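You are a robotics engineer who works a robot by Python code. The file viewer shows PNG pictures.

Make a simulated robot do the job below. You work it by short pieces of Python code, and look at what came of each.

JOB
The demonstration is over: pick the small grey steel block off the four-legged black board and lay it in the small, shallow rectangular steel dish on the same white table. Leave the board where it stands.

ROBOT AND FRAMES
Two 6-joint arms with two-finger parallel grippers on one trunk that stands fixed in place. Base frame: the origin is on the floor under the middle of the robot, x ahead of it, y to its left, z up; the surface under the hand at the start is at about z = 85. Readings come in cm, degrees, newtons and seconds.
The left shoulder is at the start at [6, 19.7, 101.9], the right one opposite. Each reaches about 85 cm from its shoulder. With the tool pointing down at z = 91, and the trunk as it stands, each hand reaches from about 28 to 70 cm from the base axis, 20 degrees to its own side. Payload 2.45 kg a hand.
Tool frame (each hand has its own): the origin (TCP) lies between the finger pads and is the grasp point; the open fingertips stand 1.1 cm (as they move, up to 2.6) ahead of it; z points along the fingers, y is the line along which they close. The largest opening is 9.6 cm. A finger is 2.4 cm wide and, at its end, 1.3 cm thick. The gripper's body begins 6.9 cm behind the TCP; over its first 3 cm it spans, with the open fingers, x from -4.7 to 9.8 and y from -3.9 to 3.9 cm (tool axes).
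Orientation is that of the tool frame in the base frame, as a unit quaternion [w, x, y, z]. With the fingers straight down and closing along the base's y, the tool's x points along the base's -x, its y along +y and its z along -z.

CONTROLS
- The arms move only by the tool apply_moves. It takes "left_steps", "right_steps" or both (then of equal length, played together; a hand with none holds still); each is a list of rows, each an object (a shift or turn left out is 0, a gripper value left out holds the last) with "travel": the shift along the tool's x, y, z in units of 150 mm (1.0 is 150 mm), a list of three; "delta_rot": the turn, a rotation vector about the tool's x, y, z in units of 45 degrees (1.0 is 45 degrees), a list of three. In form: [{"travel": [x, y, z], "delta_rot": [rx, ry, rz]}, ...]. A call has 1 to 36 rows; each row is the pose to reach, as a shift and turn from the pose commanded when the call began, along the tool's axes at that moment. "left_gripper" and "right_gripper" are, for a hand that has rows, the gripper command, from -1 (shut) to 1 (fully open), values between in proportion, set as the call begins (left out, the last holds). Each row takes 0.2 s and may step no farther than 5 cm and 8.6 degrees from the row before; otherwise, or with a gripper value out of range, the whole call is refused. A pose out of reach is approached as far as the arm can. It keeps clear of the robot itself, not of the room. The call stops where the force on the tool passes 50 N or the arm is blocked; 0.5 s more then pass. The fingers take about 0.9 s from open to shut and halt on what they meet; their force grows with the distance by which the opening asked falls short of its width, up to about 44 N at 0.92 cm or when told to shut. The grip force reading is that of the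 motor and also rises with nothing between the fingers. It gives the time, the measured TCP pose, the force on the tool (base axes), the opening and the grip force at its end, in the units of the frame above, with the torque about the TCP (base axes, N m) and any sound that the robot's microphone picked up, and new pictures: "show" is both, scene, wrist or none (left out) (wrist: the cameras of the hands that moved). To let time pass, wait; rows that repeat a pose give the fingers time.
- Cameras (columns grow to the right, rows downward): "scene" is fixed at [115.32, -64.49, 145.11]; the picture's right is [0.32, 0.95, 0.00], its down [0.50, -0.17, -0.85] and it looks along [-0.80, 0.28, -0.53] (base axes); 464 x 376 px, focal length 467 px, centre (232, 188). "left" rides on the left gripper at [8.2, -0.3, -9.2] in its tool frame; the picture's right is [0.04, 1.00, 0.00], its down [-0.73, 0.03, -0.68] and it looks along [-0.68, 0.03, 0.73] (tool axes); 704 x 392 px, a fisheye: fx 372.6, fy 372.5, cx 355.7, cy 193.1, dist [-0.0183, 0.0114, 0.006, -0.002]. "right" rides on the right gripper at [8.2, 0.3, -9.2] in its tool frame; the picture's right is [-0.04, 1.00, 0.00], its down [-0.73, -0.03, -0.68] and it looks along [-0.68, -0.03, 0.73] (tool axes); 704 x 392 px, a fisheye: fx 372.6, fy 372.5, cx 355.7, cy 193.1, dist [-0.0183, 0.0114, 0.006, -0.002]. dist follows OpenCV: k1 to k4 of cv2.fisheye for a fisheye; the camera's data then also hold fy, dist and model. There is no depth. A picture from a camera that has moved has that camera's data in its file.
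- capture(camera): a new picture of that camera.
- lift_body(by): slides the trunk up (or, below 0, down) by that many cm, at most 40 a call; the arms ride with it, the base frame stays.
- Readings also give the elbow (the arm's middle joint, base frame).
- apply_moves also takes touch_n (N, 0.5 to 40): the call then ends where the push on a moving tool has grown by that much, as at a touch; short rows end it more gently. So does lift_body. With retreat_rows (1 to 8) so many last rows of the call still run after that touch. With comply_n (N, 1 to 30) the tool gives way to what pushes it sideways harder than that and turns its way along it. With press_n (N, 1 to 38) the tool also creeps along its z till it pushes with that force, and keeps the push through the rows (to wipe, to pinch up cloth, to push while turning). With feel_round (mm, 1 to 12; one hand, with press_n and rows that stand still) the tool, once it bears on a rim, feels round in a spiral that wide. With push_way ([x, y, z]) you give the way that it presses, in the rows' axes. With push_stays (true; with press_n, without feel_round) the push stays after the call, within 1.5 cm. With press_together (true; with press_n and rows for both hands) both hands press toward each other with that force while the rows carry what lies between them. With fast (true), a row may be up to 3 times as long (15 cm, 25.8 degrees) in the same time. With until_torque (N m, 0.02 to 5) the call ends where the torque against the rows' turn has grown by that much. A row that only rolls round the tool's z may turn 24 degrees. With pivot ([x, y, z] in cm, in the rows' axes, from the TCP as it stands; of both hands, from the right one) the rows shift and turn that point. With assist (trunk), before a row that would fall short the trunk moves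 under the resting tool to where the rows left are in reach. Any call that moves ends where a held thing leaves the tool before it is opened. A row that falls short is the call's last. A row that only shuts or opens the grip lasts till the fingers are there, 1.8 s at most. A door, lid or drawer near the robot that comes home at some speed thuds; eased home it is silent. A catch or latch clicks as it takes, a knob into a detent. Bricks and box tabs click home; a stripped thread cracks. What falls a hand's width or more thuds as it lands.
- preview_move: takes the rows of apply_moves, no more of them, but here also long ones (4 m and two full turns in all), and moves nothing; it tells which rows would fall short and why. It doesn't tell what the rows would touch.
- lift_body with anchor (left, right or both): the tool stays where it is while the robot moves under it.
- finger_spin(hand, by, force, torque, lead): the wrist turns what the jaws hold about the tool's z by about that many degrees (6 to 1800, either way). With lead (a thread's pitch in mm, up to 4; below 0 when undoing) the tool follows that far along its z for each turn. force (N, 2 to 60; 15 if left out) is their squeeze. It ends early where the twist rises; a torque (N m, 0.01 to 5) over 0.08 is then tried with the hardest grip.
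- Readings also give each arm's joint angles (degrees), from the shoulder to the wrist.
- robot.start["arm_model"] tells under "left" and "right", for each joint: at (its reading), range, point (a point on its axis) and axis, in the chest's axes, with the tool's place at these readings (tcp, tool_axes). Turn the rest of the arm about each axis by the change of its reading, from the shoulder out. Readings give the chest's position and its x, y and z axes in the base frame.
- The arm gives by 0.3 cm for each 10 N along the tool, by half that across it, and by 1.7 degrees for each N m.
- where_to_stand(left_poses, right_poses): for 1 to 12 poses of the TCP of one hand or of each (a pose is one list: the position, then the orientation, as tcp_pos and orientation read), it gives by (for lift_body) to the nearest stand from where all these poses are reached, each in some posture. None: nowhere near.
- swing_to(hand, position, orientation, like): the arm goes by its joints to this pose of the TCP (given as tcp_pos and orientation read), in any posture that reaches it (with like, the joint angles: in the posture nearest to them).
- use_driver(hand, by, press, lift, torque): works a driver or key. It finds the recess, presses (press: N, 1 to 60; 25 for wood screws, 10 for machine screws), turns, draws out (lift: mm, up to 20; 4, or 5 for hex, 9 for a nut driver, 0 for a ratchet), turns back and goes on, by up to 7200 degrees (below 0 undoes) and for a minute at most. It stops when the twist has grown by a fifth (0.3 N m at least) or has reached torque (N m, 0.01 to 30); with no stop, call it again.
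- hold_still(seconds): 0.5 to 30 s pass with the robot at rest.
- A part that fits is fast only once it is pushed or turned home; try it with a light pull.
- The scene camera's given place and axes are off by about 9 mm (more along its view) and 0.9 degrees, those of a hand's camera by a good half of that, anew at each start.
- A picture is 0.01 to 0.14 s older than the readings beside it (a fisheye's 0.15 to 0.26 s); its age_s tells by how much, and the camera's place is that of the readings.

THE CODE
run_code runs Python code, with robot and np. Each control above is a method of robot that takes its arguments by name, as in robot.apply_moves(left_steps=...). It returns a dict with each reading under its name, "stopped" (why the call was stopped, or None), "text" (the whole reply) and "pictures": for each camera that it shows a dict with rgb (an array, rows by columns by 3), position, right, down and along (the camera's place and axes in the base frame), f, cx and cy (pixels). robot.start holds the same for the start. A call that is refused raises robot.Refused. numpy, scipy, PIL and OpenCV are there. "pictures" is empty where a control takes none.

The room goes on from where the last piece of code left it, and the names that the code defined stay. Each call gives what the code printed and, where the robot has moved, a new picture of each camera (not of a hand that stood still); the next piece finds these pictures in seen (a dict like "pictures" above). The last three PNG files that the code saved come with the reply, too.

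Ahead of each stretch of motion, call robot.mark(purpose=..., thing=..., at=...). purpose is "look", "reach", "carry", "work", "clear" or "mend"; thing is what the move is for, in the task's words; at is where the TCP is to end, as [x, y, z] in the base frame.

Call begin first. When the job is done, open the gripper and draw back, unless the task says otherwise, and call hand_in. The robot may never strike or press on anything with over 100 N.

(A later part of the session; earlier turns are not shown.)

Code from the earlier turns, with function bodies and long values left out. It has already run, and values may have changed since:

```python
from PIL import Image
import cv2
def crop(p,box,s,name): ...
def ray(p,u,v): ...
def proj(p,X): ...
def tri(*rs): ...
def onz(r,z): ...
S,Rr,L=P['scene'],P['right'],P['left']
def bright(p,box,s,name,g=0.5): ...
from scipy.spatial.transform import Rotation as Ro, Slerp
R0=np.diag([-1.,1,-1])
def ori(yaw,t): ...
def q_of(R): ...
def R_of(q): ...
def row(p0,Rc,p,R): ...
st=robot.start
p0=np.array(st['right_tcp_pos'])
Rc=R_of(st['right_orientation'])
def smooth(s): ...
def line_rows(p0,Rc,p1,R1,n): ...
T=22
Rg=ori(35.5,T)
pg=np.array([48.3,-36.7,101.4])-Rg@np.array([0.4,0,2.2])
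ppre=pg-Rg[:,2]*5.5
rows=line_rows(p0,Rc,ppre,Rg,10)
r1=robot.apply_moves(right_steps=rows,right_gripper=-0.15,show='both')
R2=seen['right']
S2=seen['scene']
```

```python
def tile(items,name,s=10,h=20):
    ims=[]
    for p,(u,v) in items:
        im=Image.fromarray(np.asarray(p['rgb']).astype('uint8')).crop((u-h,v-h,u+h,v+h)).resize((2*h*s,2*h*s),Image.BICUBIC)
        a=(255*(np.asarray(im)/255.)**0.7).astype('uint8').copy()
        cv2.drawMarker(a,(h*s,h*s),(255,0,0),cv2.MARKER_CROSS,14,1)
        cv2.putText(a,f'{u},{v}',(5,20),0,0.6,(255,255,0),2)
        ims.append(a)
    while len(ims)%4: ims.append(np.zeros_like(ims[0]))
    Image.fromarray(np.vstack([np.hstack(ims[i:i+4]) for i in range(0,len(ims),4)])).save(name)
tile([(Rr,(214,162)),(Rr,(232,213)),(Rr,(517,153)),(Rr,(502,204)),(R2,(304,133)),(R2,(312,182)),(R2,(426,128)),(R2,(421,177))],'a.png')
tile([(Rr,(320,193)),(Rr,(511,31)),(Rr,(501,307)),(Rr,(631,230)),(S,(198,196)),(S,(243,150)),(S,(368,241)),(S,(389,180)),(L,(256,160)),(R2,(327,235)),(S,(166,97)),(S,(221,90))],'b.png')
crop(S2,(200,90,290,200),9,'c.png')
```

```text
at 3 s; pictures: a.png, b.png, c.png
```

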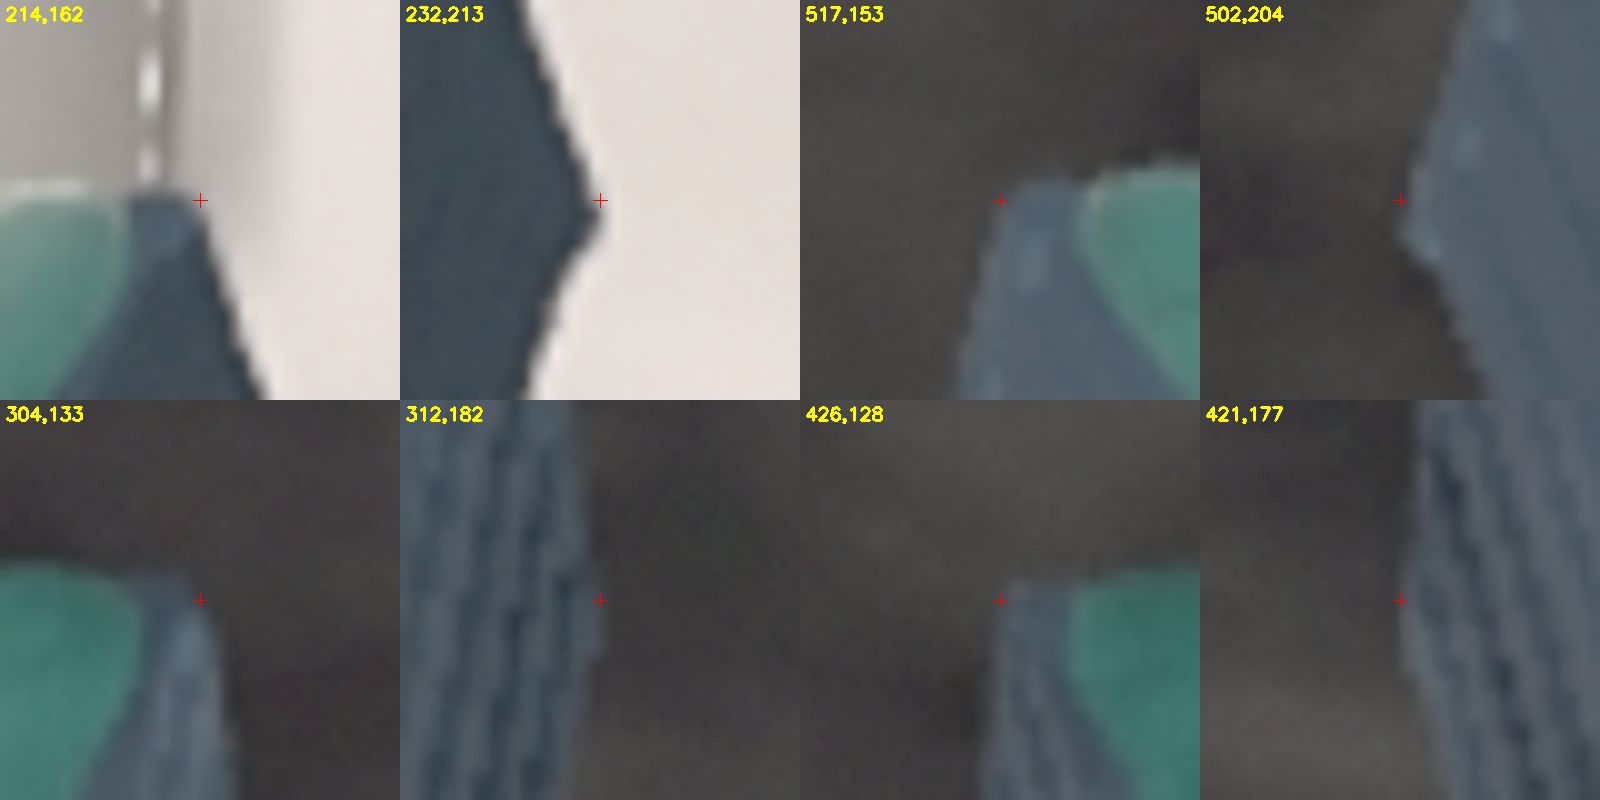

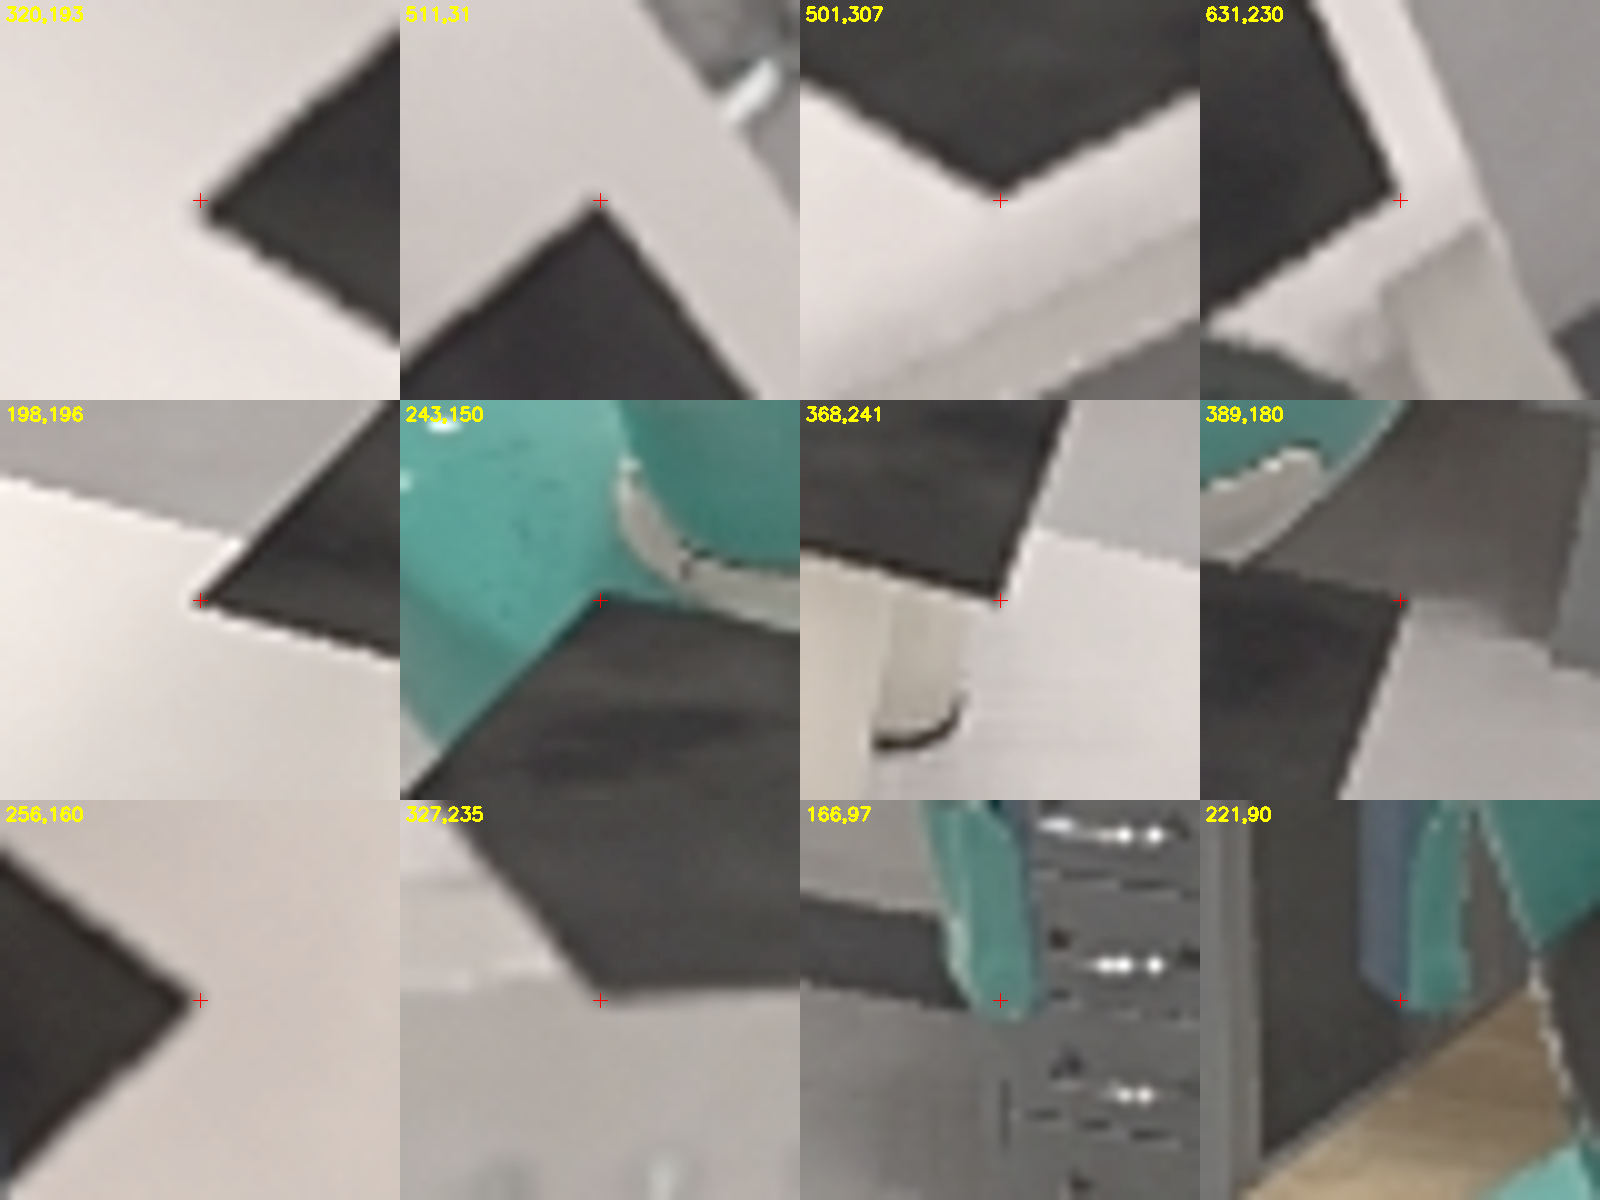

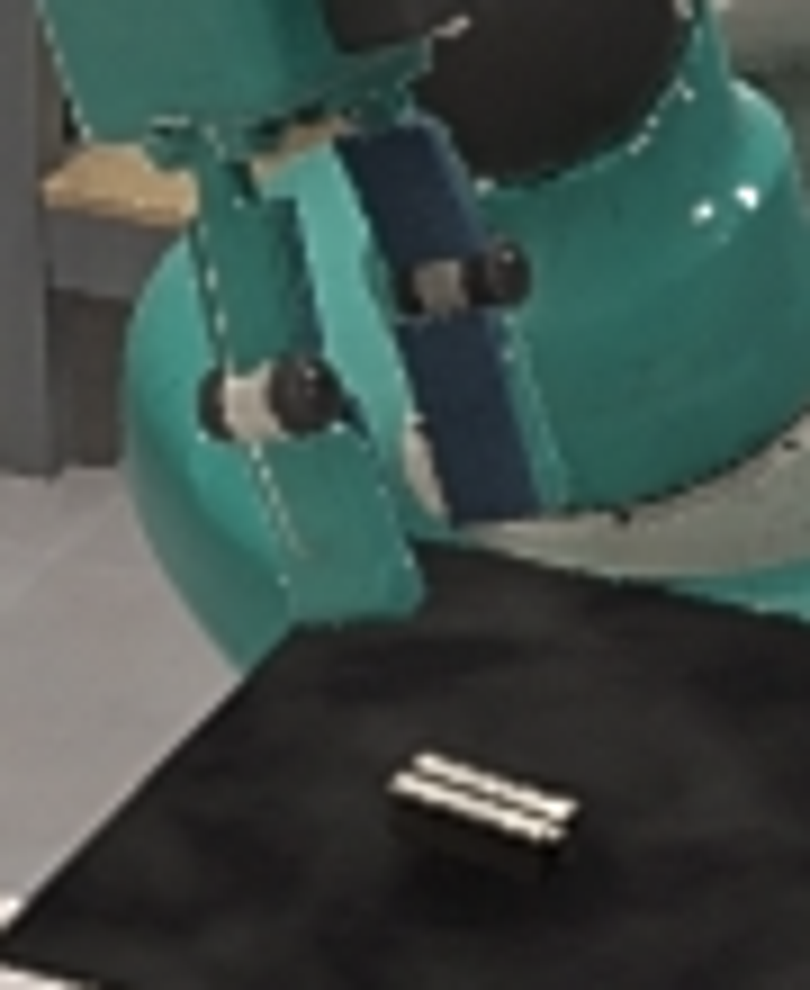

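```python
from scipy.optimize import least_squares
def adj(p,e):
    C=np.array([p['right'],p['down'],p['along']]).T
    C2=C@Ro.from_rotvec(e[3:],degrees=True).as_matrix()
    q=dict(p);q['position']=p['position']+C@e[:3];q['right'],q['down'],q['along']=C2.T
    return q
def rect(c,yaw,l,w,z):
    a=np.array([np.cos(np.radians(yaw)),np.sin(np.radians(yaw)),0]);b=np.array([-a[1],a[0],0]);c=np.array([c[0],c[1],z])
    return [c-a*l/2-b*w/2,c-a*l/2+b*w/2,c+a*l/2+b*w/2,c+a*l/2-b*w/2]
pose0=(np.array(st['right_tcp_pos']),R_of(st['right_orientation']))
pose1=(np.array(r1['right_tcp_pos']),R_of(r1['right_orientation']))
poseL=(np.array(st['left_tcp_pos']),R_of(st['left_orientation']))
def tp(ps,v): return ps[0]+ps[1]@np.array(v)
names='bx by byaw bl bw bh zb Bx By Byaw Bl Bw dx dy dyaw dl dw dz dh fw tip1'.split()
x0=np.r_[np.zeros(18),[48.3,-36.7,35.5,3.8,1.5,1,101,52,-30,46,30,20,53.3,-69,-18,7.5,10,86.5,1,1.1,2.4]]
extra=[]
def res(x,pr=False):
    eR,eL,eS=x[:6],x[6:12],x[12:18];v=dict(zip(names,x[18:]))
    a1,a2,aL,aS=adj(Rr,eR),adj(R2,eR),adj(L,eL),adj(S,eS)
    out=list(eR/[.3,.3,.4,.35,.35,.35])+list(eL/[.3,.3,.4,.35,.35,.35])+list(eS/[.5,.5,.9,.55,.55,.55])
    def ob(c,X,uv,s=1.):
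        d=proj(c,X)-np.array(uv)
        if pr: print(uv,d.round(1))
        out.extend(d/s)
    top=rect((v['bx'],v['by']),v['byaw'],v['bl'],v['bw'],v['zb']+v['bh']);bot=rect((v['bx'],v['by']),v['byaw'],v['bl'],v['bw'],v['zb'])
    for c,uvs in [(a2,[(340.8,53.8),(373.2,53.5),(373.3,108),(344.8,108.2)]),(a1,[(432.3,188.5),(446.8,180.6),(466.5,206.3),(452.7,214.6)]),(aL,[(10.2,102.7),(14.3,94.8),(37.1,118),(32.5,125.8)]),(aS,[(243,177.2),(247,173.2),(264.3,179),(260.6,183.6)])]:
        for X,uv in zip(top,uvs): ob(c,X,uv)
    ob(a2,bot[0],(341.2,37));ob(a2,bot[1],(372.7,36.5));ob(a1,bot[1],(444,172),1.5);ob(aL,bot[1],(20,89.5),1.5);ob(aL,bot[2],(42,112.5),1.5);ob(aS,bot[0],(243,182));ob(aS,bot[3],(260.6,188))
    B=rect((v['Bx'],v['By']),v['Byaw'],v['Bl'],v['Bw'],v['zb'])
    for c,i,uv in [(aS,0,(197.5,195.8)),(aS,1,(243,149.5)),(aS,2,(389.3,180)),(aS,3,(368,240.5)),(a1,0,(319.8,194.5)),(a1,1,(511,31.3)),(a1,2,(631,230)),(a1,3,(501,307)),(a2,3,(327.3,235.2)),(aL,2,(255.6,160.3))]: ob(c,B[i],uv)
    D=rect((v['dx'],v['dy']),v['dyaw'],v['dl'],v['dw'],v['dz']);Db=rect((v['dx'],v['dy']),v['dyaw'],v['dl'],v['dw'],v['dz']-v['dh'])
    for c,i,uv in [(aS,0,(67.3,285.3)),(aS,1,(123.3,284.5)),(aS,2,(115.5,317)),(aS,3,(54.8,317.8)),(a1,0,(141.3,123.3)),(a1,1,(209.8,136.5)),(a1,3,(144.3,166.3))]: ob(c,D[i],uv)
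    for c,i,uv in [(aS,2,(116,321.5)),(aS,3,(56,322)),(a1,0,(144.5,118.7)),(a1,1,(213,132))]: ob(c,Db[i],uv)
    f=v['fw']
    for sx,sy,uv in [(1,-1,(213.7,161)),(-1,-1,(232.7,215.5)),(1,1,(517.7,151)),(-1,1,(501.8,208))]: ob(a1,tp(pose0,[sx*f,sy*4.805,1.1]),uv,2)
    for sx,sy,uv in [(1,-1,(304,130.5)),(-1,-1,(312.7,187)),(1,1,(426,126)),(-1,1,(420.7,183))]: ob(a2,tp(pose1,[sx*f,sy*2.015,v['tip1']]),uv,2)
    ob(aS,tp(pose1,[f,2.015,v['tip1']]),(250.3,148.5));ob(aS,tp(pose1,[-f,2.015,v['tip1']]),(259.7,147.3))
    ob(aS,tp(pose0,[f,4.805,1.1]),(217.3,87.7));ob(aS,tp(pose0,[-f,4.805,1.1]),(221,90.8))
    for fn in extra: fn(ob,eR,aS,v,D,Db)
    return np.array(out)
def fit():
    s=least_squares(res,x0,loss='soft_l1',f_scale=2);sd=np.sqrt(np.diag(np.linalg.inv(s.jac.T@s.jac)))
    print(s.x[:18].round(2).reshape(3,6))
    print({n:(round(float(a),2),round(float(b),2)) for n,a,b in zip(names,s.x[18:],sd[18:])})
    return s
sol=fit();_=res(sol.x,True)
```

```text
[[-0.52 -0.74  1.16  0.24  0.52 -0.  ]
 [-0.02  0.28 -0.37 -0.13 -0.17 -0.08]
 [ 0.11  0.04 -0.95 -0.29  0.15  0.22]]
{'bx': (48.2, 0.08), 'by': (-36.93, 0.06), 'byaw': (35.48, 0.56), 'bl': (3.67, 0.06), 'bw': (1.37, 0.03), 'bh': (1.12, 0.05), 'zb': (100.4, 0.11), 'Bx': (51.9, 0.11), 'By': (-30.15, 0.1), 'Byaw': (45.6, 0.21), 'Bl': (30.08, 0.17), 'Bw': (19.67, 0.13), 'dx': (53.2, 0.2), 'dy': (-68.89, 0.18), 'dyaw': (-18.15, 0.55), 'dl': (7.5, 0.15), 'dw': (10.0, 0.12), 'dz': (86.04, 0.25), 'dh': (1.1, 0.15), 'fw': (1.25, 0.03), 'tip1': (2.68, 0.08)}
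(340.8, 53.8) [-0.2  0.1]
(373.2, 53.5) [ 0.4 -0.5]
(373.3, 108) [-0.4 -0.6]
(344.8, 108.2) [ 0.2 -0. ]
(432.3, 188.5) [0.3 0.4]
(446.8, 180.6) [0.7 0.4]
(466.5, 206.3) [0.4 0.8]
(452.7, 214.6) [ 0.3 -0.5]
(10.2, 102.7) [-0.1 -0.2]
(14.3, 94.8) [-0.9 -0.1]
(37.1, 118) [-0.4  0.5]
(32.5, 125.8) [ 0.5 -0. ]
(243, 177.2) [ 0.4 -0.2]
(247, 173.2) [0.5 0.7]
(264.3, 179) [-0.   0.8]
(260.6, 183.6) [-0.4 -0.6]
(341.2, 37) [-0.3  0.1]
(372.7, 36.5) [-0.3 -0.4]
(444, 172) [0.8 0. ]
(20, 89.5) [ 0.2 -0.5]
(42, 112.5) [ 1.  -0.1]
(243, 182) [0.3 0.2]
(260.6, 188) [-0.5  0.3]
(197.5, 195.8) [-0.3 -1. ]
(243, 149.5) [-0.5 -1. ]
(389.3, 180) [ 0.4 -0. ]
(368, 240.5) [ 0.3 -0.7]
(319.8, 194.5) [-0.4  0.3]
(511, 31.3) [0.3 0.6]
(631, 230) [-0.3 -0.9]
(501, 307) [-0.4 -0.3]
(327.3, 235.2) [ 0.2 -0.2]
(255.6, 160.3) [0.1 0.2]
(67.3, 285.3) [0.1 0.3]
(123.3, 284.5) [-0.1  0.3]
(115.5, 317) [-0.4 -0.3]
(54.8, 317.8) [-0.1 -0.2]
(141.3, 123.3) [-0.5 -0.3]
(209.8, 136.5) [0.6 0.3]
(144.3, 166.3) [0.6 0.3]
(116, 321.5) [-0.1 -0.2]
(56, 322) [0.1 0.2]
(144.5, 118.7) [-0.2 -0.2]
(213, 132) [-0.1 -0. ]
(213.7, 161) [-0.2 -1.2]
(232.7, 215.5) [-0.  -0.4]
(517.7, 151) [-1.   0.3]
(501.8, 208) [-1.7 -0.4]
(304, 130.5) [1.4 0.6]
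(312.7, 187) [ 0.6 -0.1]
(426, 126) [-0.7  1.6]
(420.7, 183) [-0.8  0.7]
(250.3, 148.5) [-0.3  0.7]
(259.7, 147.3) [1.1 0.7]
(217.3, 87.7) [-0.3 -0.6]
(221, 90.8) [0.1 0.7]
at 3 s; pictures: none, as the robot has not moved
```

```python
def cur(r): return np.array(r['right_tcp_pos']),R_of(r['right_orientation'])
def brief(r): print('stopped:',r['stopped']);print('\n'.join(l for l in r['text'].split('\n') if not l.startswith(('left_','chest'))))
p,Rc=cur(r1)
pg=np.array([47.83,-37.19,103.55])
rows=line_rows(p,Rc,pg,Rg,8)
robot.mark(purpose='reach',thing='small grey steel block',at=[float(a) for a in pg])
r2=robot.apply_moves(right_steps=rows,touch_n=3,show='both')
brief(r2)
crop(r2['pictures']['right'],(260,80,480,260),5,'a.png')
bright(r2['pictures']['scene'],(215,130,295,210),10,'b.png')
```

```text
stopped: None
time: 6.0
right_tcp_pos: [47.77, -37.19, 103.41]
right_orientation: [0.182, -0.299, 0.935, 0.059]
right_force: [-0.5, -1.0, 0.6]
right_moment: [0.02, -0.04, -0.03]
right_finger_gap: 4.03
right_finger_force: 0.2
right_joint angles: [20.9, 9.5, 0.0, 95.4, 0.4, 56.2, -59.7]
right_elbow: [14.35, -34.0, 131.57]
right joints allow a turn about the tool's z of: [230.0, -110.0]
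trunk travel left (down, up): [-49.4, 9.6]
at 6 s; pictures: scene, right, a.png, b.png
```

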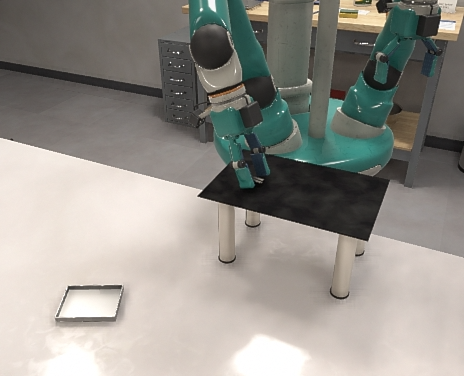

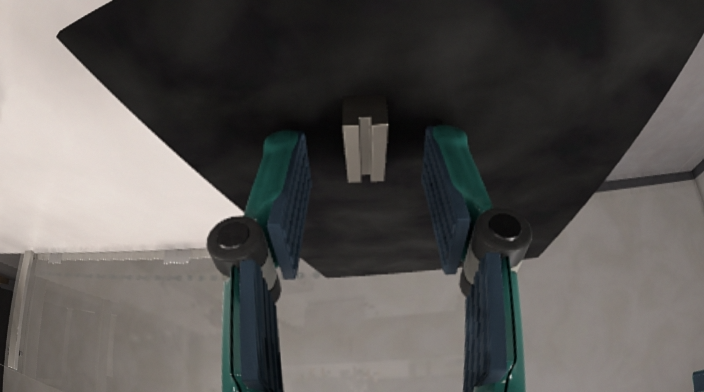

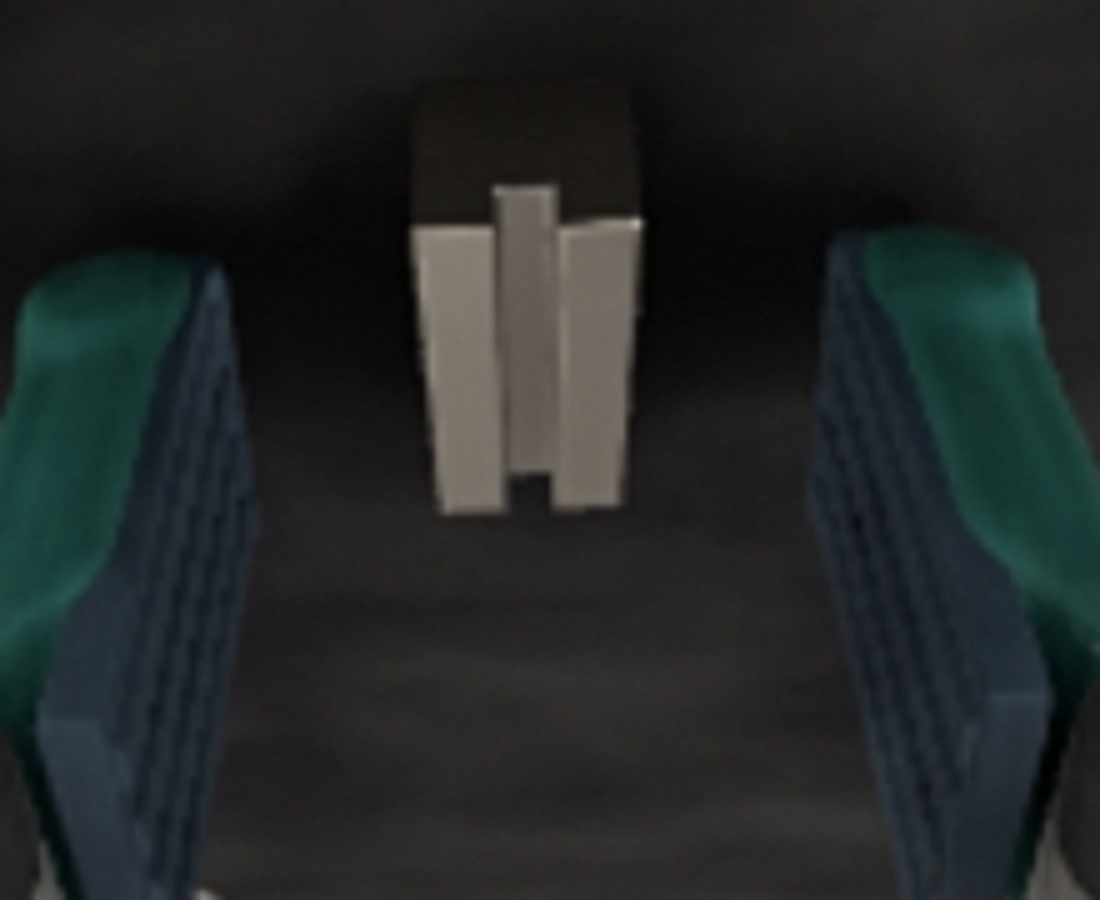

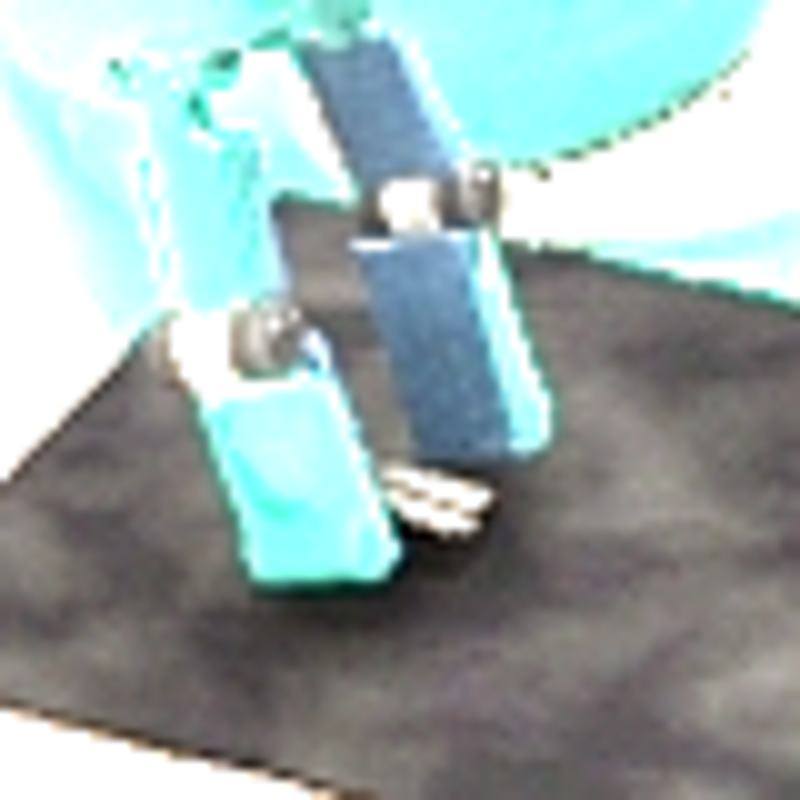

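```python
R3=r2['pictures']['right'];pose2=cur(r2)
def ex1(ob,eR,aS,v,D,Db):
    a=adj(R3,eR)
    top=rect((v['bx'],v['by']),v['byaw'],v['bl'],v['bw'],v['zb']+v['bh']);bot=rect((v['bx'],v['by']),v['byaw'],v['bl'],v['bw'],v['zb'])
    for X,uv in zip(top,[(342.6,125.5),(388.2,123.8),(384.2,181.3),(348,182.8)]): ob(a,X,uv)
    B=rect((v['Bx'],v['By']),v['Byaw'],v['Bl'],v['Bw'],v['zb'])
    ob(a,B[0],(56.5,37.5),1.5);ob(a,B[3],(327,278),1.5);ob(a,B[2],(539,257),1.5)
    f=v['fw']
    ob(aS,tp(pose2,[f,2.015,v['tip1']]),(256.5,176.3));ob(aS,tp(pose2,[-f,2.015,v['tip1']]),(266.5,175.8))
extra=[ex1];sol=fit()
v=dict(zip(names,sol.x[18:]))
print(tp(pose2,[v['fw'],2,v['tip1']]),tp(pose2,[-v['fw'],2,v['tip1']]))
```

```text
[[-0.4  -0.68  0.98  0.55  0.04 -0.19]
 [ 0.28  0.26 -0.25 -0.13  0.03 -0.06]
 [ 0.11  0.19 -2.57 -0.45  0.12  0.51]]
{'bx': (48.47, 0.07), 'by': (-36.89, 0.05), 'byaw': (34.97, 0.55), 'bl': (3.77, 0.05), 'bw': (1.42, 0.04), 'bh': (1.06, 0.05), 'zb': (99.98, 0.08), 'Bx': (52.16, 0.09), 'By': (-30.1, 0.08), 'Byaw': (45.5, 0.18), 'Bl': (30.53, 0.16), 'Bw': (20.1, 0.11), 'dx': (53.35, 0.19), 'dy': (-69.64, 0.17), 'dyaw': (-18.16, 0.55), 'dl': (7.66, 0.16), 'dw': (10.22, 0.11), 'dz': (85.52, 0.21), 'dh': (1.11, 0.15), 'fw': (1.27, 0.03), 'tip1': (2.78, 0.08)}
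[ 46.50119768 -35.63273511 100.36240897] [ 48.4119014  -34.2724023  101.31278028]
at 6 s; pictures: none, as the robot has not moved
```

```python
_=res(sol.x,True)
c=robot.capture(camera='right');R3b=c['pictures']['right']
print(R3b['position'],R3['position'],R3b['along'],R3['along'])
tile([(R3,(57,37)),(R3,(327,278)),(R3,(539,257)),(R3,(348,183)),(R3b,(57,37)),(R3b,(327,278)),(R3b,(539,257)),(R3b,(348,183))],'a.png')
bright(R3b,(325,85,405,195),9,'b.png')
```

```text
(340.8, 53.8) [-2.1 -1.7]
(373.2, 53.5) [-1.7 -2.2]
(373.3, 108) [-2.3 -2.3]
(344.8, 108.2) [-1.6 -1.9]
(432.3, 188.5) [0.4 0.2]
(446.8, 180.6) [1.  0.1]
(466.5, 206.3) [0.7 1.1]
(452.7, 214.6) [ 0.3 -0.2]
(10.2, 102.7) [-0.3 -0.5]
(14.3, 94.8) [-0.8 -0.5]
(37.1, 118) [-0.1  0.7]
(32.5, 125.8) [0.6 0.2]
(243, 177.2) [0.7 0.6]
(247, 173.2) [1.  1.4]
(264.3, 179) [0.5 1.6]
(260.6, 183.6) [0.1 0.3]
(341.2, 37) [-2.  -0.1]
(372.7, 36.5) [-2.  -0.4]
(444, 172) [1.4 0.5]
(20, 89.5) [-0.2 -0.5]
(42, 112.5) [0.9 0.5]
(243, 182) [0.7 0.6]
(260.6, 188) [-0.1  0.8]
(197.5, 195.8) [-0.4 -0.3]
(243, 149.5) [-0.5 -0.9]
(389.3, 180) [-0.2 -0.5]
(368, 240.5) [-0.5 -0.6]
(319.8, 194.5) [-1.   0.1]
(511, 31.3) [-0.4  0.1]
(631, 230) [0.7 0.1]
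(501, 307) [-0.5  1. ]
(327.3, 235.2) [-0.4 -1.2]
(255.6, 160.3) [0.3 0.2]
(67.3, 285.3) [-0.1  0.3]
(123.3, 284.5) [-0.3  0.1]
(115.5, 317) [-0.5 -0.5]
(54.8, 317.8) [-0.2 -0.1]
(141.3, 123.3) [-0.3 -0.5]
(209.8, 136.5) [0.6 0.4]
(144.3, 166.3) [0.9 0.3]
(116, 321.5) [-0.1 -0.4]
(56, 322) [-0.   0.3]
(144.5, 118.7) [ 0.  -0.3]
(213, 132) [-0.   0.1]
(213.7, 161) [ 1.4 -1.3]
(232.7, 215.5) [ 1.4 -0.5]
(517.7, 151) [-3.4  1. ]
(501.8, 208) [-3.5  0.5]
(304, 130.5) [ 2.1 -0.1]
(312.7, 187) [ 1.3 -1.1]
(426, 126) [-2.3  1.1]
(420.7, 183) [-1.9  0.1]
(250.3, 148.5) [-0.6 -0.4]
(259.7, 147.3) [ 0.8 -0.3]
(217.3, 87.7) [-0.4 -0.9]
(221, 90.8) [-0.   0.4]
(342.6, 125.5) [2.1 1.2]
(388.2, 123.8) [2.8 1.9]
(384.2, 181.3) [1.3 0.7]
(348, 182.8) [1.5 0.1]
(56.5, 37.5) [1.6 0.2]
(327, 278) [1.  0.6]
(539, 257) [-0.2  1.9]
(256.5, 176.3) [ 0.  -0.3]
(266.5, 175.8) [ 0.6 -0.5]
[ 38.75 -43.5  108.81] [ 38.75 -43.5  108.81] [ 0.7516  0.505  -0.4244] [ 0.7516  0.505  -0.4244]
at 6 s; pictures: a.png, b.png
```

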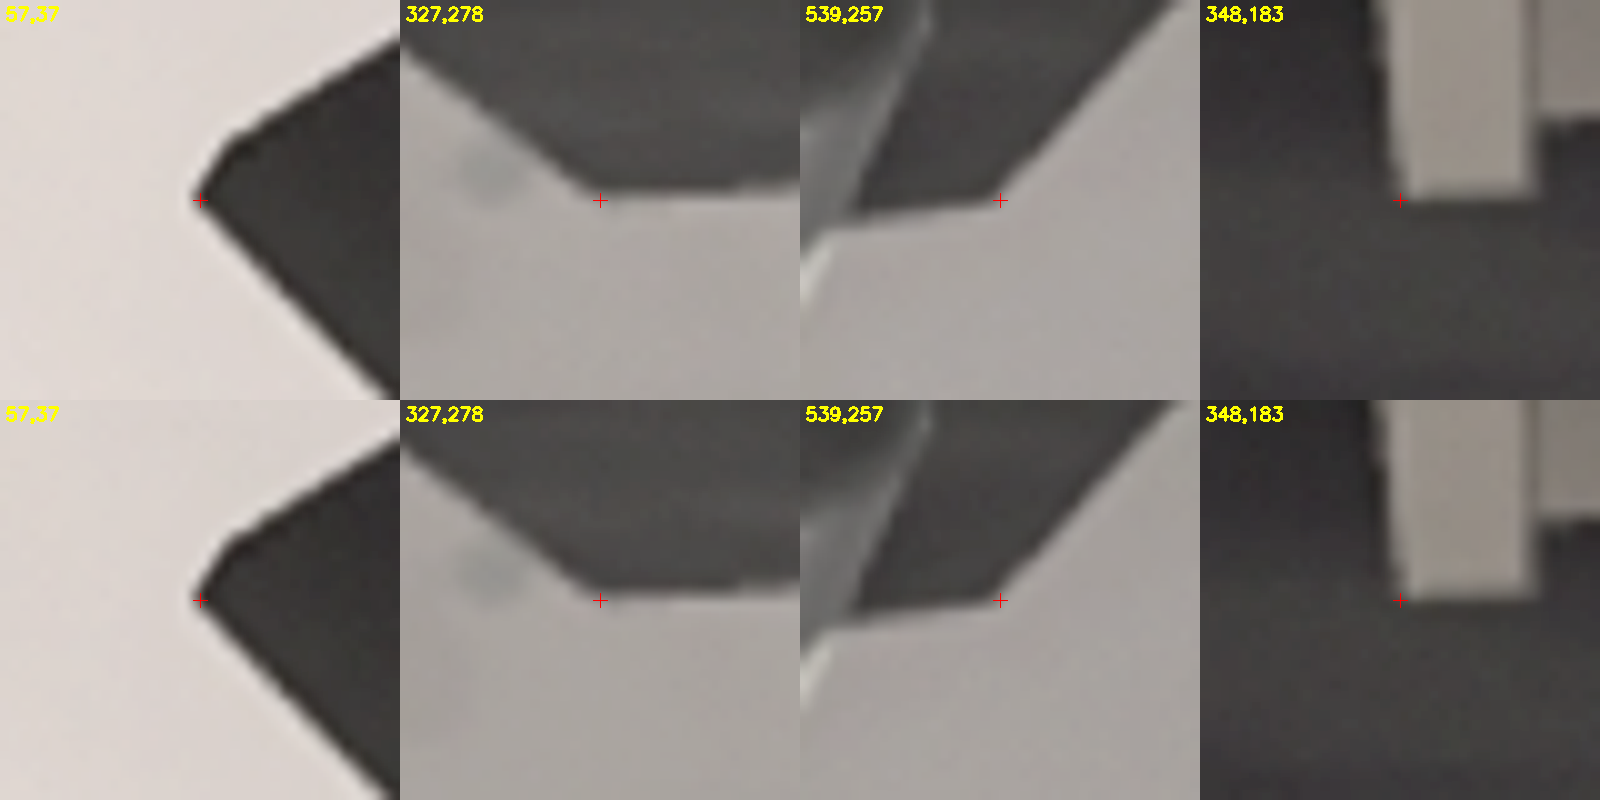

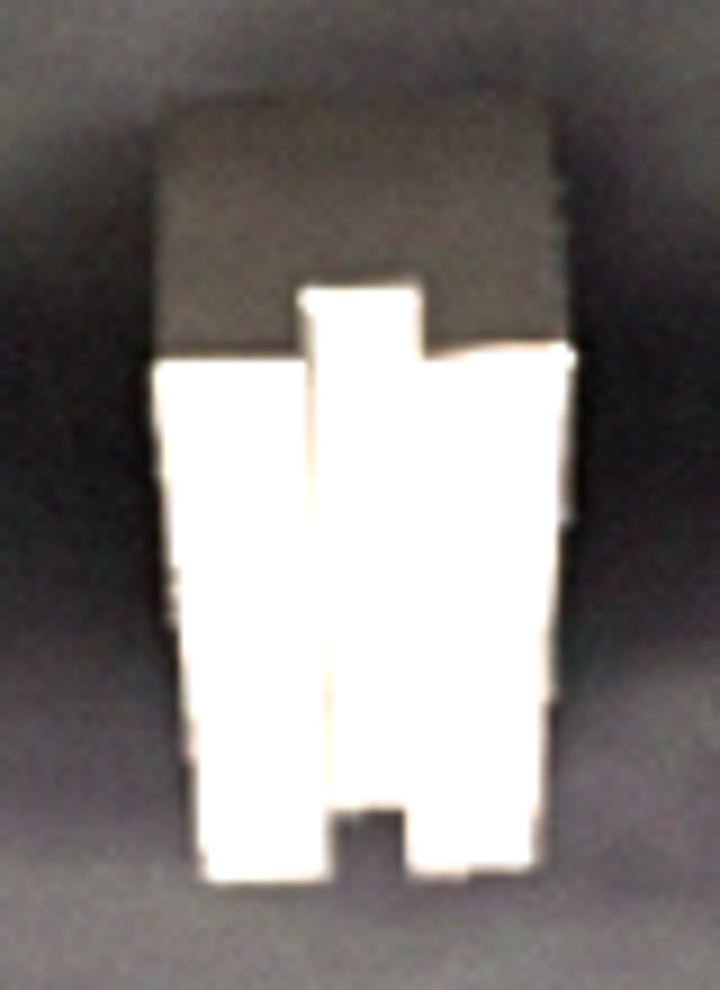

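```python
import copy
base=dict(Rr=Rr,R2=R2,R3=R3,pose0=pose0,pose1=pose1,pose2=pose2)
def jig(p,ps,n):
    Q=Ro.from_rotvec(n[3:],degrees=True).as_matrix();q=dict(p)
    q['position']=ps[0]+n[:3]+Q@(p['position']-ps[0])
    for k in('right','down','along'): q[k]=Q@p[k]
    return q,(ps[0]+n[:3],Q@ps[1])
def ex2(ob,eR,aS,v,D,Db):
    a=adj(R3,eR);bot=rect((v['bx'],v['by']),v['byaw'],v['bl'],v['bw'],v['zb'])
    ob(a,bot[0],(342.8,96));ob(a,bot[1],(386,94.7))
extra=[ex1,ex2]
def res2(x):
    global Rr,R2,R3,pose0,pose1,pose2
    n=x[-18:].reshape(3,6)
    Rr,pose0=jig(base['Rr'],base['pose0'],n[0]);R2,pose1=jig(base['R2'],base['pose1'],n[1]);R3,pose2=jig(base['R3'],base['pose2'],n[2])
    o=res(x[:-18]);o[[2,8,14]]*=0.45
    return np.r_[o,(n/[.07,.07,.07,.15,.15,.15]).ravel()]
s2=least_squares(res2,np.r_[sol.x,np.zeros(18)],loss='soft_l1',f_scale=2);res2(s2.x)
print(s2.cost,s2.x[:18].round(2).reshape(3,6),s2.x[-18:].round(2).reshape(3,6))
v=dict(zip(names,s2.x[18:-18].round(2)));print({k:float(a) for k,a in v.items()})
print(tp(pose2,[v['fw'],2,v['tip1']]),tp(pose2,[-v['fw'],2,v['tip1']]))
```

```text
20.73249832427213 [[-0.43 -0.7   1.18  0.44  0.13 -0.02]
 [ 0.1   0.27 -0.38 -0.17  0.02 -0.04]
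 [ 0.01  0.24 -1.86 -0.35  0.19  0.39]] [[ 0.02  0.03 -0.01  0.03 -0.01  0.03]
 [-0.01 -0.13 -0.09 -0.08  0.02  0.04]
 [-0.02  0.07  0.09  0.02  0.01 -0.02]]
{'bx': 48.36, 'by': -36.98, 'byaw': 35.27, 'bl': 3.71, 'bw': 1.38, 'bh': 1.16, 'zb': 100.07, 'Bx': 52.13, 'By': -30.13, 'Byaw': 45.45, 'Bl': 30.22, 'Bw': 19.89, 'dx': 53.3, 'dy': -69.32, 'dyaw': -18.29, 'dl': 7.59, 'dw': 10.11, 'dz': 85.68, 'dh': 1.11, 'fw': 1.25, 'tip1': 2.73}
[ 46.47926146 -35.56778334 100.50393075] [ 48.36731125 -34.22494768 101.44311145]
at 6 s; pictures: none, as the robot has not moved
```

```python
p,Rc=cur(r2)
pg=p+np.array([0.13,0.07,-0.2])
robot.mark(purpose='reach',thing='small grey steel block',at=[float(a) for a in pg])
r3=robot.apply_moves(right_steps=[row(p,Rc,pg,Rc)],right_gripper=-0.5,touch_n=3)
brief(r3)
if r3['right_force'][2]<4:
    r4=robot.apply_moves(right_steps=[{'travel':[0,0,0]}],right_gripper=-1,show='both')
    brief(r4)
    crop(r4['pictures']['right'],(260,80,480,260),5,'a.png')
```

```text
stopped: None
time: 6.7
right_tcp_pos: [47.96, -37.05, 103.24]
right_orientation: [0.182, -0.299, 0.935, 0.059]
right_force: [1.0, 0.5, 0.5]
right_moment: [0.0, 0.03, -0.01]
right_finger_gap: 2.45
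right_finger_force: 0.2
right_joint angles: [20.8, 9.7, 0.0, 95.6, 0.3, 55.8, -59.5]
right_elbow: [14.47, -33.74, 131.1]
right joints allow a turn about the tool's z of: [230.0, -110.0]
trunk travel left (down, up): [-49.4, 9.6]
stopped: None
time: 7.6
right_tcp_pos: [48.01, -37.05, 103.22]
right_orientation: [0.182, -0.298, 0.935, 0.059]
right_force: [0.5, 0.0, -0.1]
right_mean force: [-0.32, -0.21, 0.27]
right_moment: [-0.04, -0.01, 0.01]
right_finger_gap: 1.38
right_finger_force: 43.6
right_joint angles: [20.7, 9.8, 0.0, 95.5, 0.2, 55.8, -59.4]
right_elbow: [14.74, -34.02, 131.07]
right joints allow a turn about the tool's z of: [230.0, -110.0]
trunk travel left (down, up): [-49.4, 9.6]
at 8 s; pictures: scene, right, a.png
```

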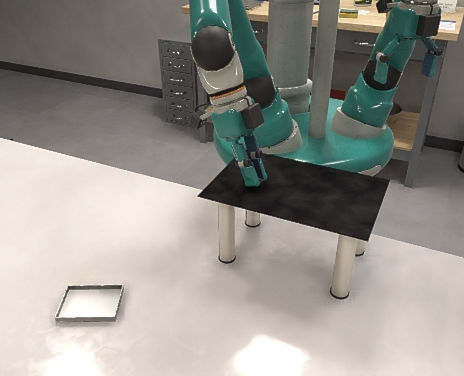

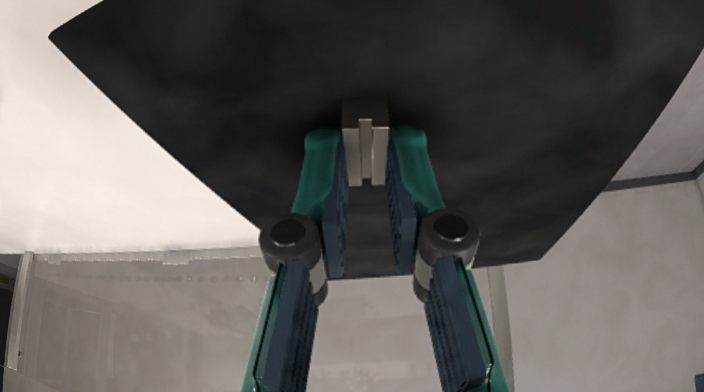

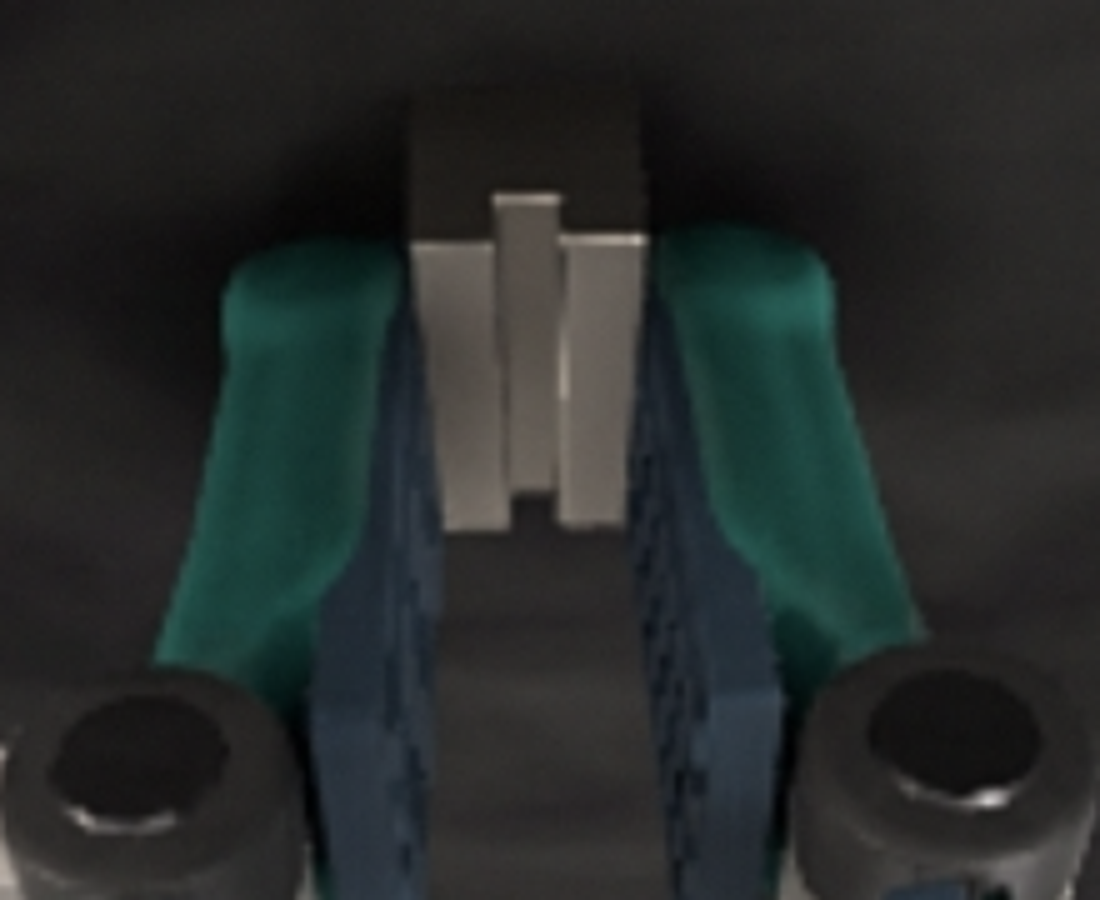

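```python
p,Rc=cur(r4)
Rp=Ro.from_euler('z',-35-35.5,degrees=True).as_matrix()@Rc
off=Rc.T@(np.array([48.36,-36.95,100.1])-p)   # block's underside centre in tool axes
pplace=np.array([53.2,-69.0,84.9])-Rp@off
pend=pplace+[0,0,3.5]
print(off,pplace)
n=22
C=[p,p+[0,0,13],pend+[-1,1,19],pend]
sl=Slerp([0,1],Ro.from_matrix([Rc,Rp]))
pts=np.array([[x,y,z] for x in(-4.7,2,11) for y in(-5,0,5) for z in(-6.9,-12)]+[[x,y,z] for x in(-2,2.5) for y in(-3,3) for z in(-3,3.2)])
a=np.array([np.cos(np.radians(45.5)),np.sin(np.radians(45.5)),0]);b=np.array([-a[1],a[0],0])
rows=[];prev=p
for i in range(n):
    s=smooth((i+1)/n)
    q=(1-s)**3*C[0]+3*s*(1-s)**2*C[1]+3*s*s*(1-s)*C[2]+s**3*C[3]
    R=sl(smooth(np.clip(((i+1)/n-0.1)/0.85,0,1))).as_matrix()
    W=q+pts@R.T-np.array([52.1,-30.1,100.2])
    d=np.linalg.norm(np.maximum(0,np.c_[abs(W@a)-15.1,abs(W@b)-10,W[:,2]]),axis=1).min()
    print(i,q.round(1),round(np.linalg.norm(q-prev),1),round(d,1));prev=q
    rows.append(row(p,Rc,q,R))
print(robot.preview_move(right_steps=rows+[row(p,Rc,pplace-[0,0,1],Rp)])['text'])
```

```text
[ 0.85378427 -0.1268946   3.02024009] [ 52.98890345 -68.70345616  88.02      ]
0 [ 48.  -37.1 103.5] 0.2 0.0
1 [ 48.  -37.1 104.1] 0.6 0.0
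2 [ 48.  -37.3 105.1] 1.0 0.9
3 [ 48.1 -37.7 106.2] 1.2 2.1
4 [ 48.2 -38.5 107.4] 1.4 3.3
5 [ 48.4 -39.7 108.5] 1.7 4.4
6 [ 48.6 -41.5 109.4] 2.0 5.3
7 [ 48.9 -43.7 110. ] 2.3 5.9
8 [ 49.3 -46.4 110.2] 2.7 6.1
9 [ 49.7 -49.4 110. ] 3.0 5.9
10 [ 50.1 -52.5 109.4] 3.3 5.5
11 [ 50.6 -55.7 108.3] 3.4 6.4
12 [ 51.  -58.7 106.8] 3.4 8.3
13 [ 51.5 -61.4 104.9] 3.3 10.7
14 [ 51.9 -63.7 102.8] 3.1 11.3
15 [ 52.2 -65.6 100.6] 2.9 10.5
16 [ 52.5 -66.9  98.3] 2.6 10.2
17 [ 52.7 -67.8  96.2] 2.3 10.2
18 [ 52.8 -68.3  94.3] 2.0 9.9
19 [ 52.9 -68.6  92.8] 1.5 9.6
20 [ 53.  -68.7  91.9] 1.0 9.6
21 [ 53.  -68.7  91.5] 0.3 9.6
every row is in reach
at 8 s; pictures: scene
```

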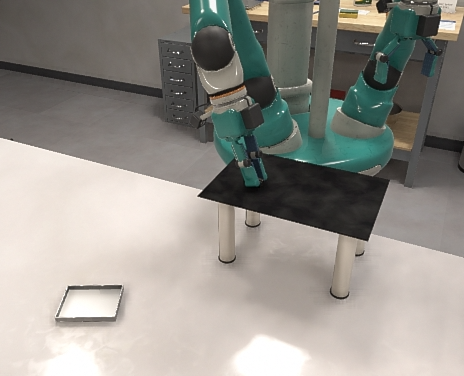

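```python
robot.mark(purpose='carry',thing='small grey steel block',at=[float(a) for a in pplace])
r5=robot.apply_moves(right_steps=rows,show='both')
brief(r5)
crop(r5['pictures']['right'],(180,0,560,260),3,'a.png')
crop(r5['pictures']['scene'],(20,200,180,340),6,'b.png')
```

```text
stopped: stopped in row 14 (right hand): the held thing left the tool; the commanded pose is now the measured one
time: 10.6
right_tcp_pos: [51.26, -59.57, 106.3]
right_orientation: [0.193, 0.082, 0.978, -0.013]
right_force: [0.0, 0.0, -0.3]
right_moment: [0.02, -0.01, 0.01]
right_finger_gap: 0.0
right_finger_force: 31.9
right_joint angles: [36.8, 27.8, 0.0, 51.3, -4.5, 69.4, -30.8]
right_elbow: [21.24, -39.52, 124.25]
right joints allow a turn about the tool's z of: [200.0, -140.0]
trunk travel left (down, up): [-49.4, 9.6]
heard: thud
stopped in row 14 (right hand): the held thing left the tool; the commanded pose is now the measured one
at 11 s; pictures: scene, right, a.png, b.png
```

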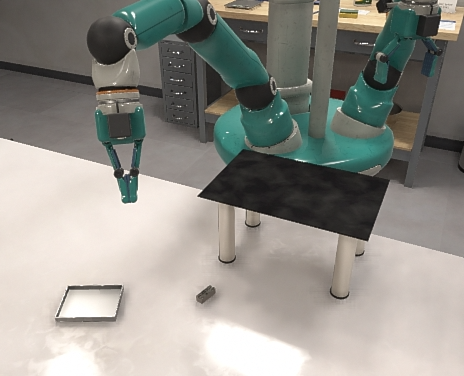

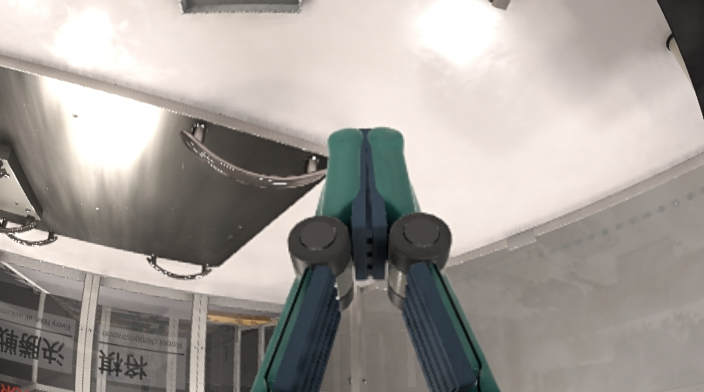

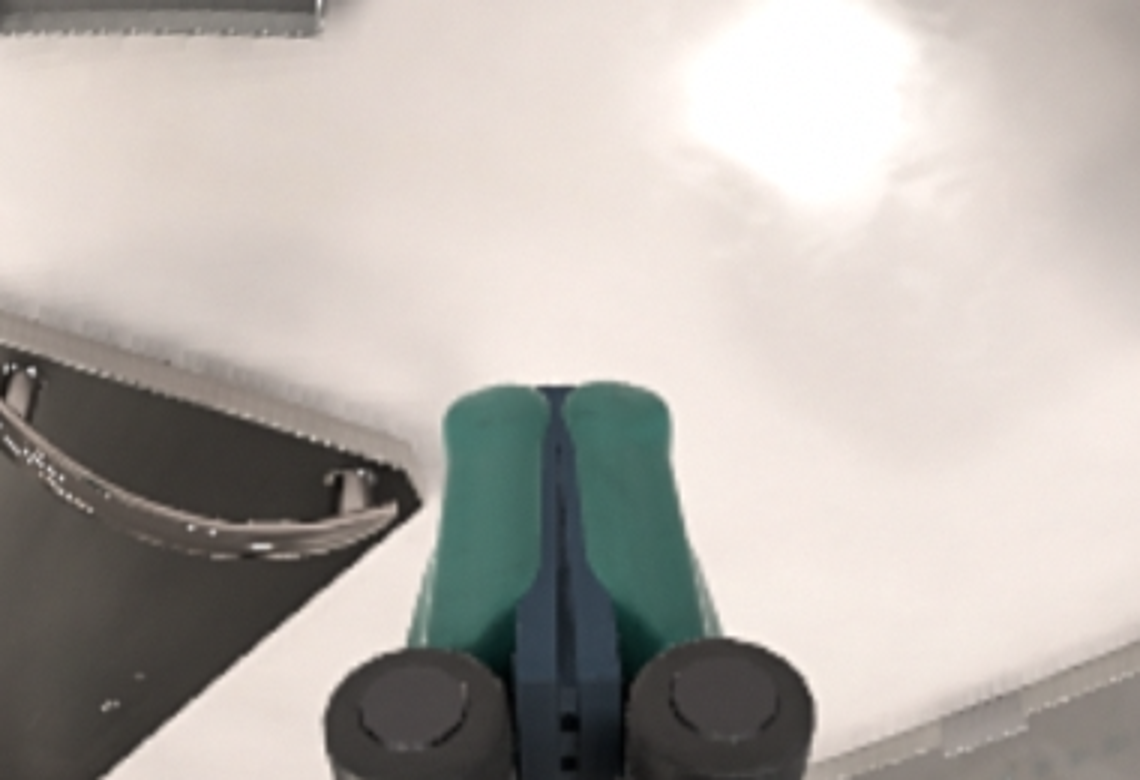

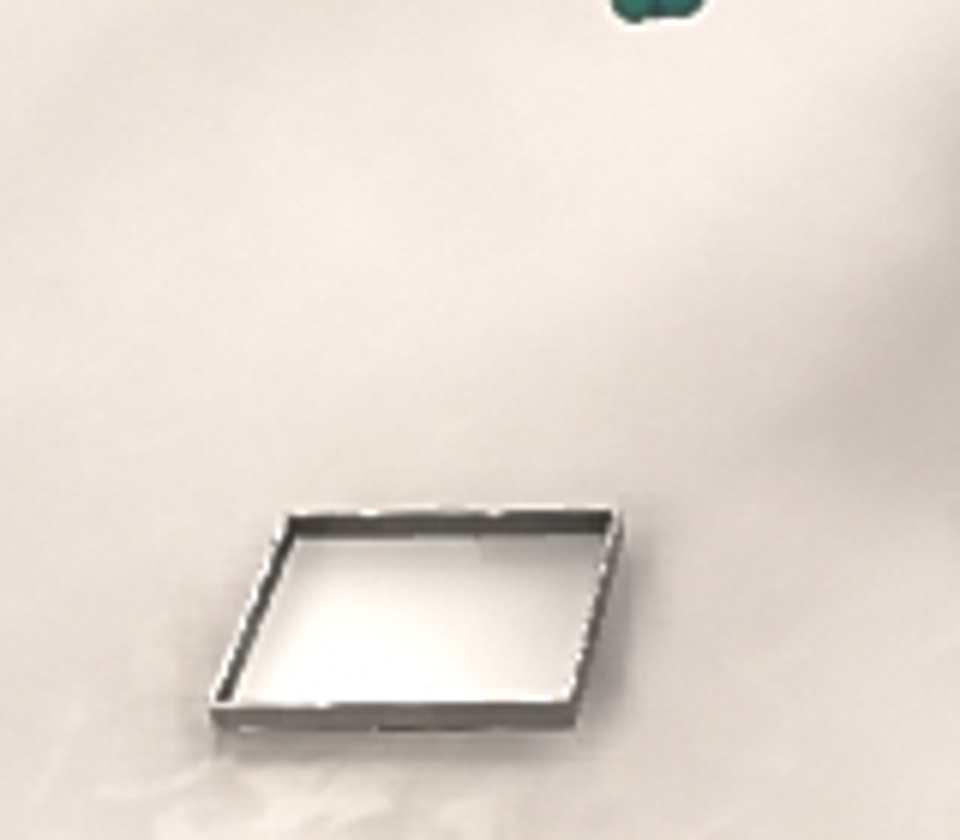

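```python
S5=seen['scene'];R5=seen['right']
crop(S5,(186,276,226,312),24,'a.png')
crop(R5,(470,0,530,30),14,'b.png')
crop(R5,(170,0,320,40),8,'c.png')
eR,eS=s2.x[:6],s2.x[12:18]
aS=adj(S5,eS)
print(onz(ray(aS,206,294),85.3))
print(R5['position'],R5['along'])
```

```text
[ 58.19 -49.67  85.3 ]
[ 40.47 -57.56 111.77] [ 0.8899 -0.1736 -0.422 ]
at 11 s; pictures: a.png, b.png, c.png
```

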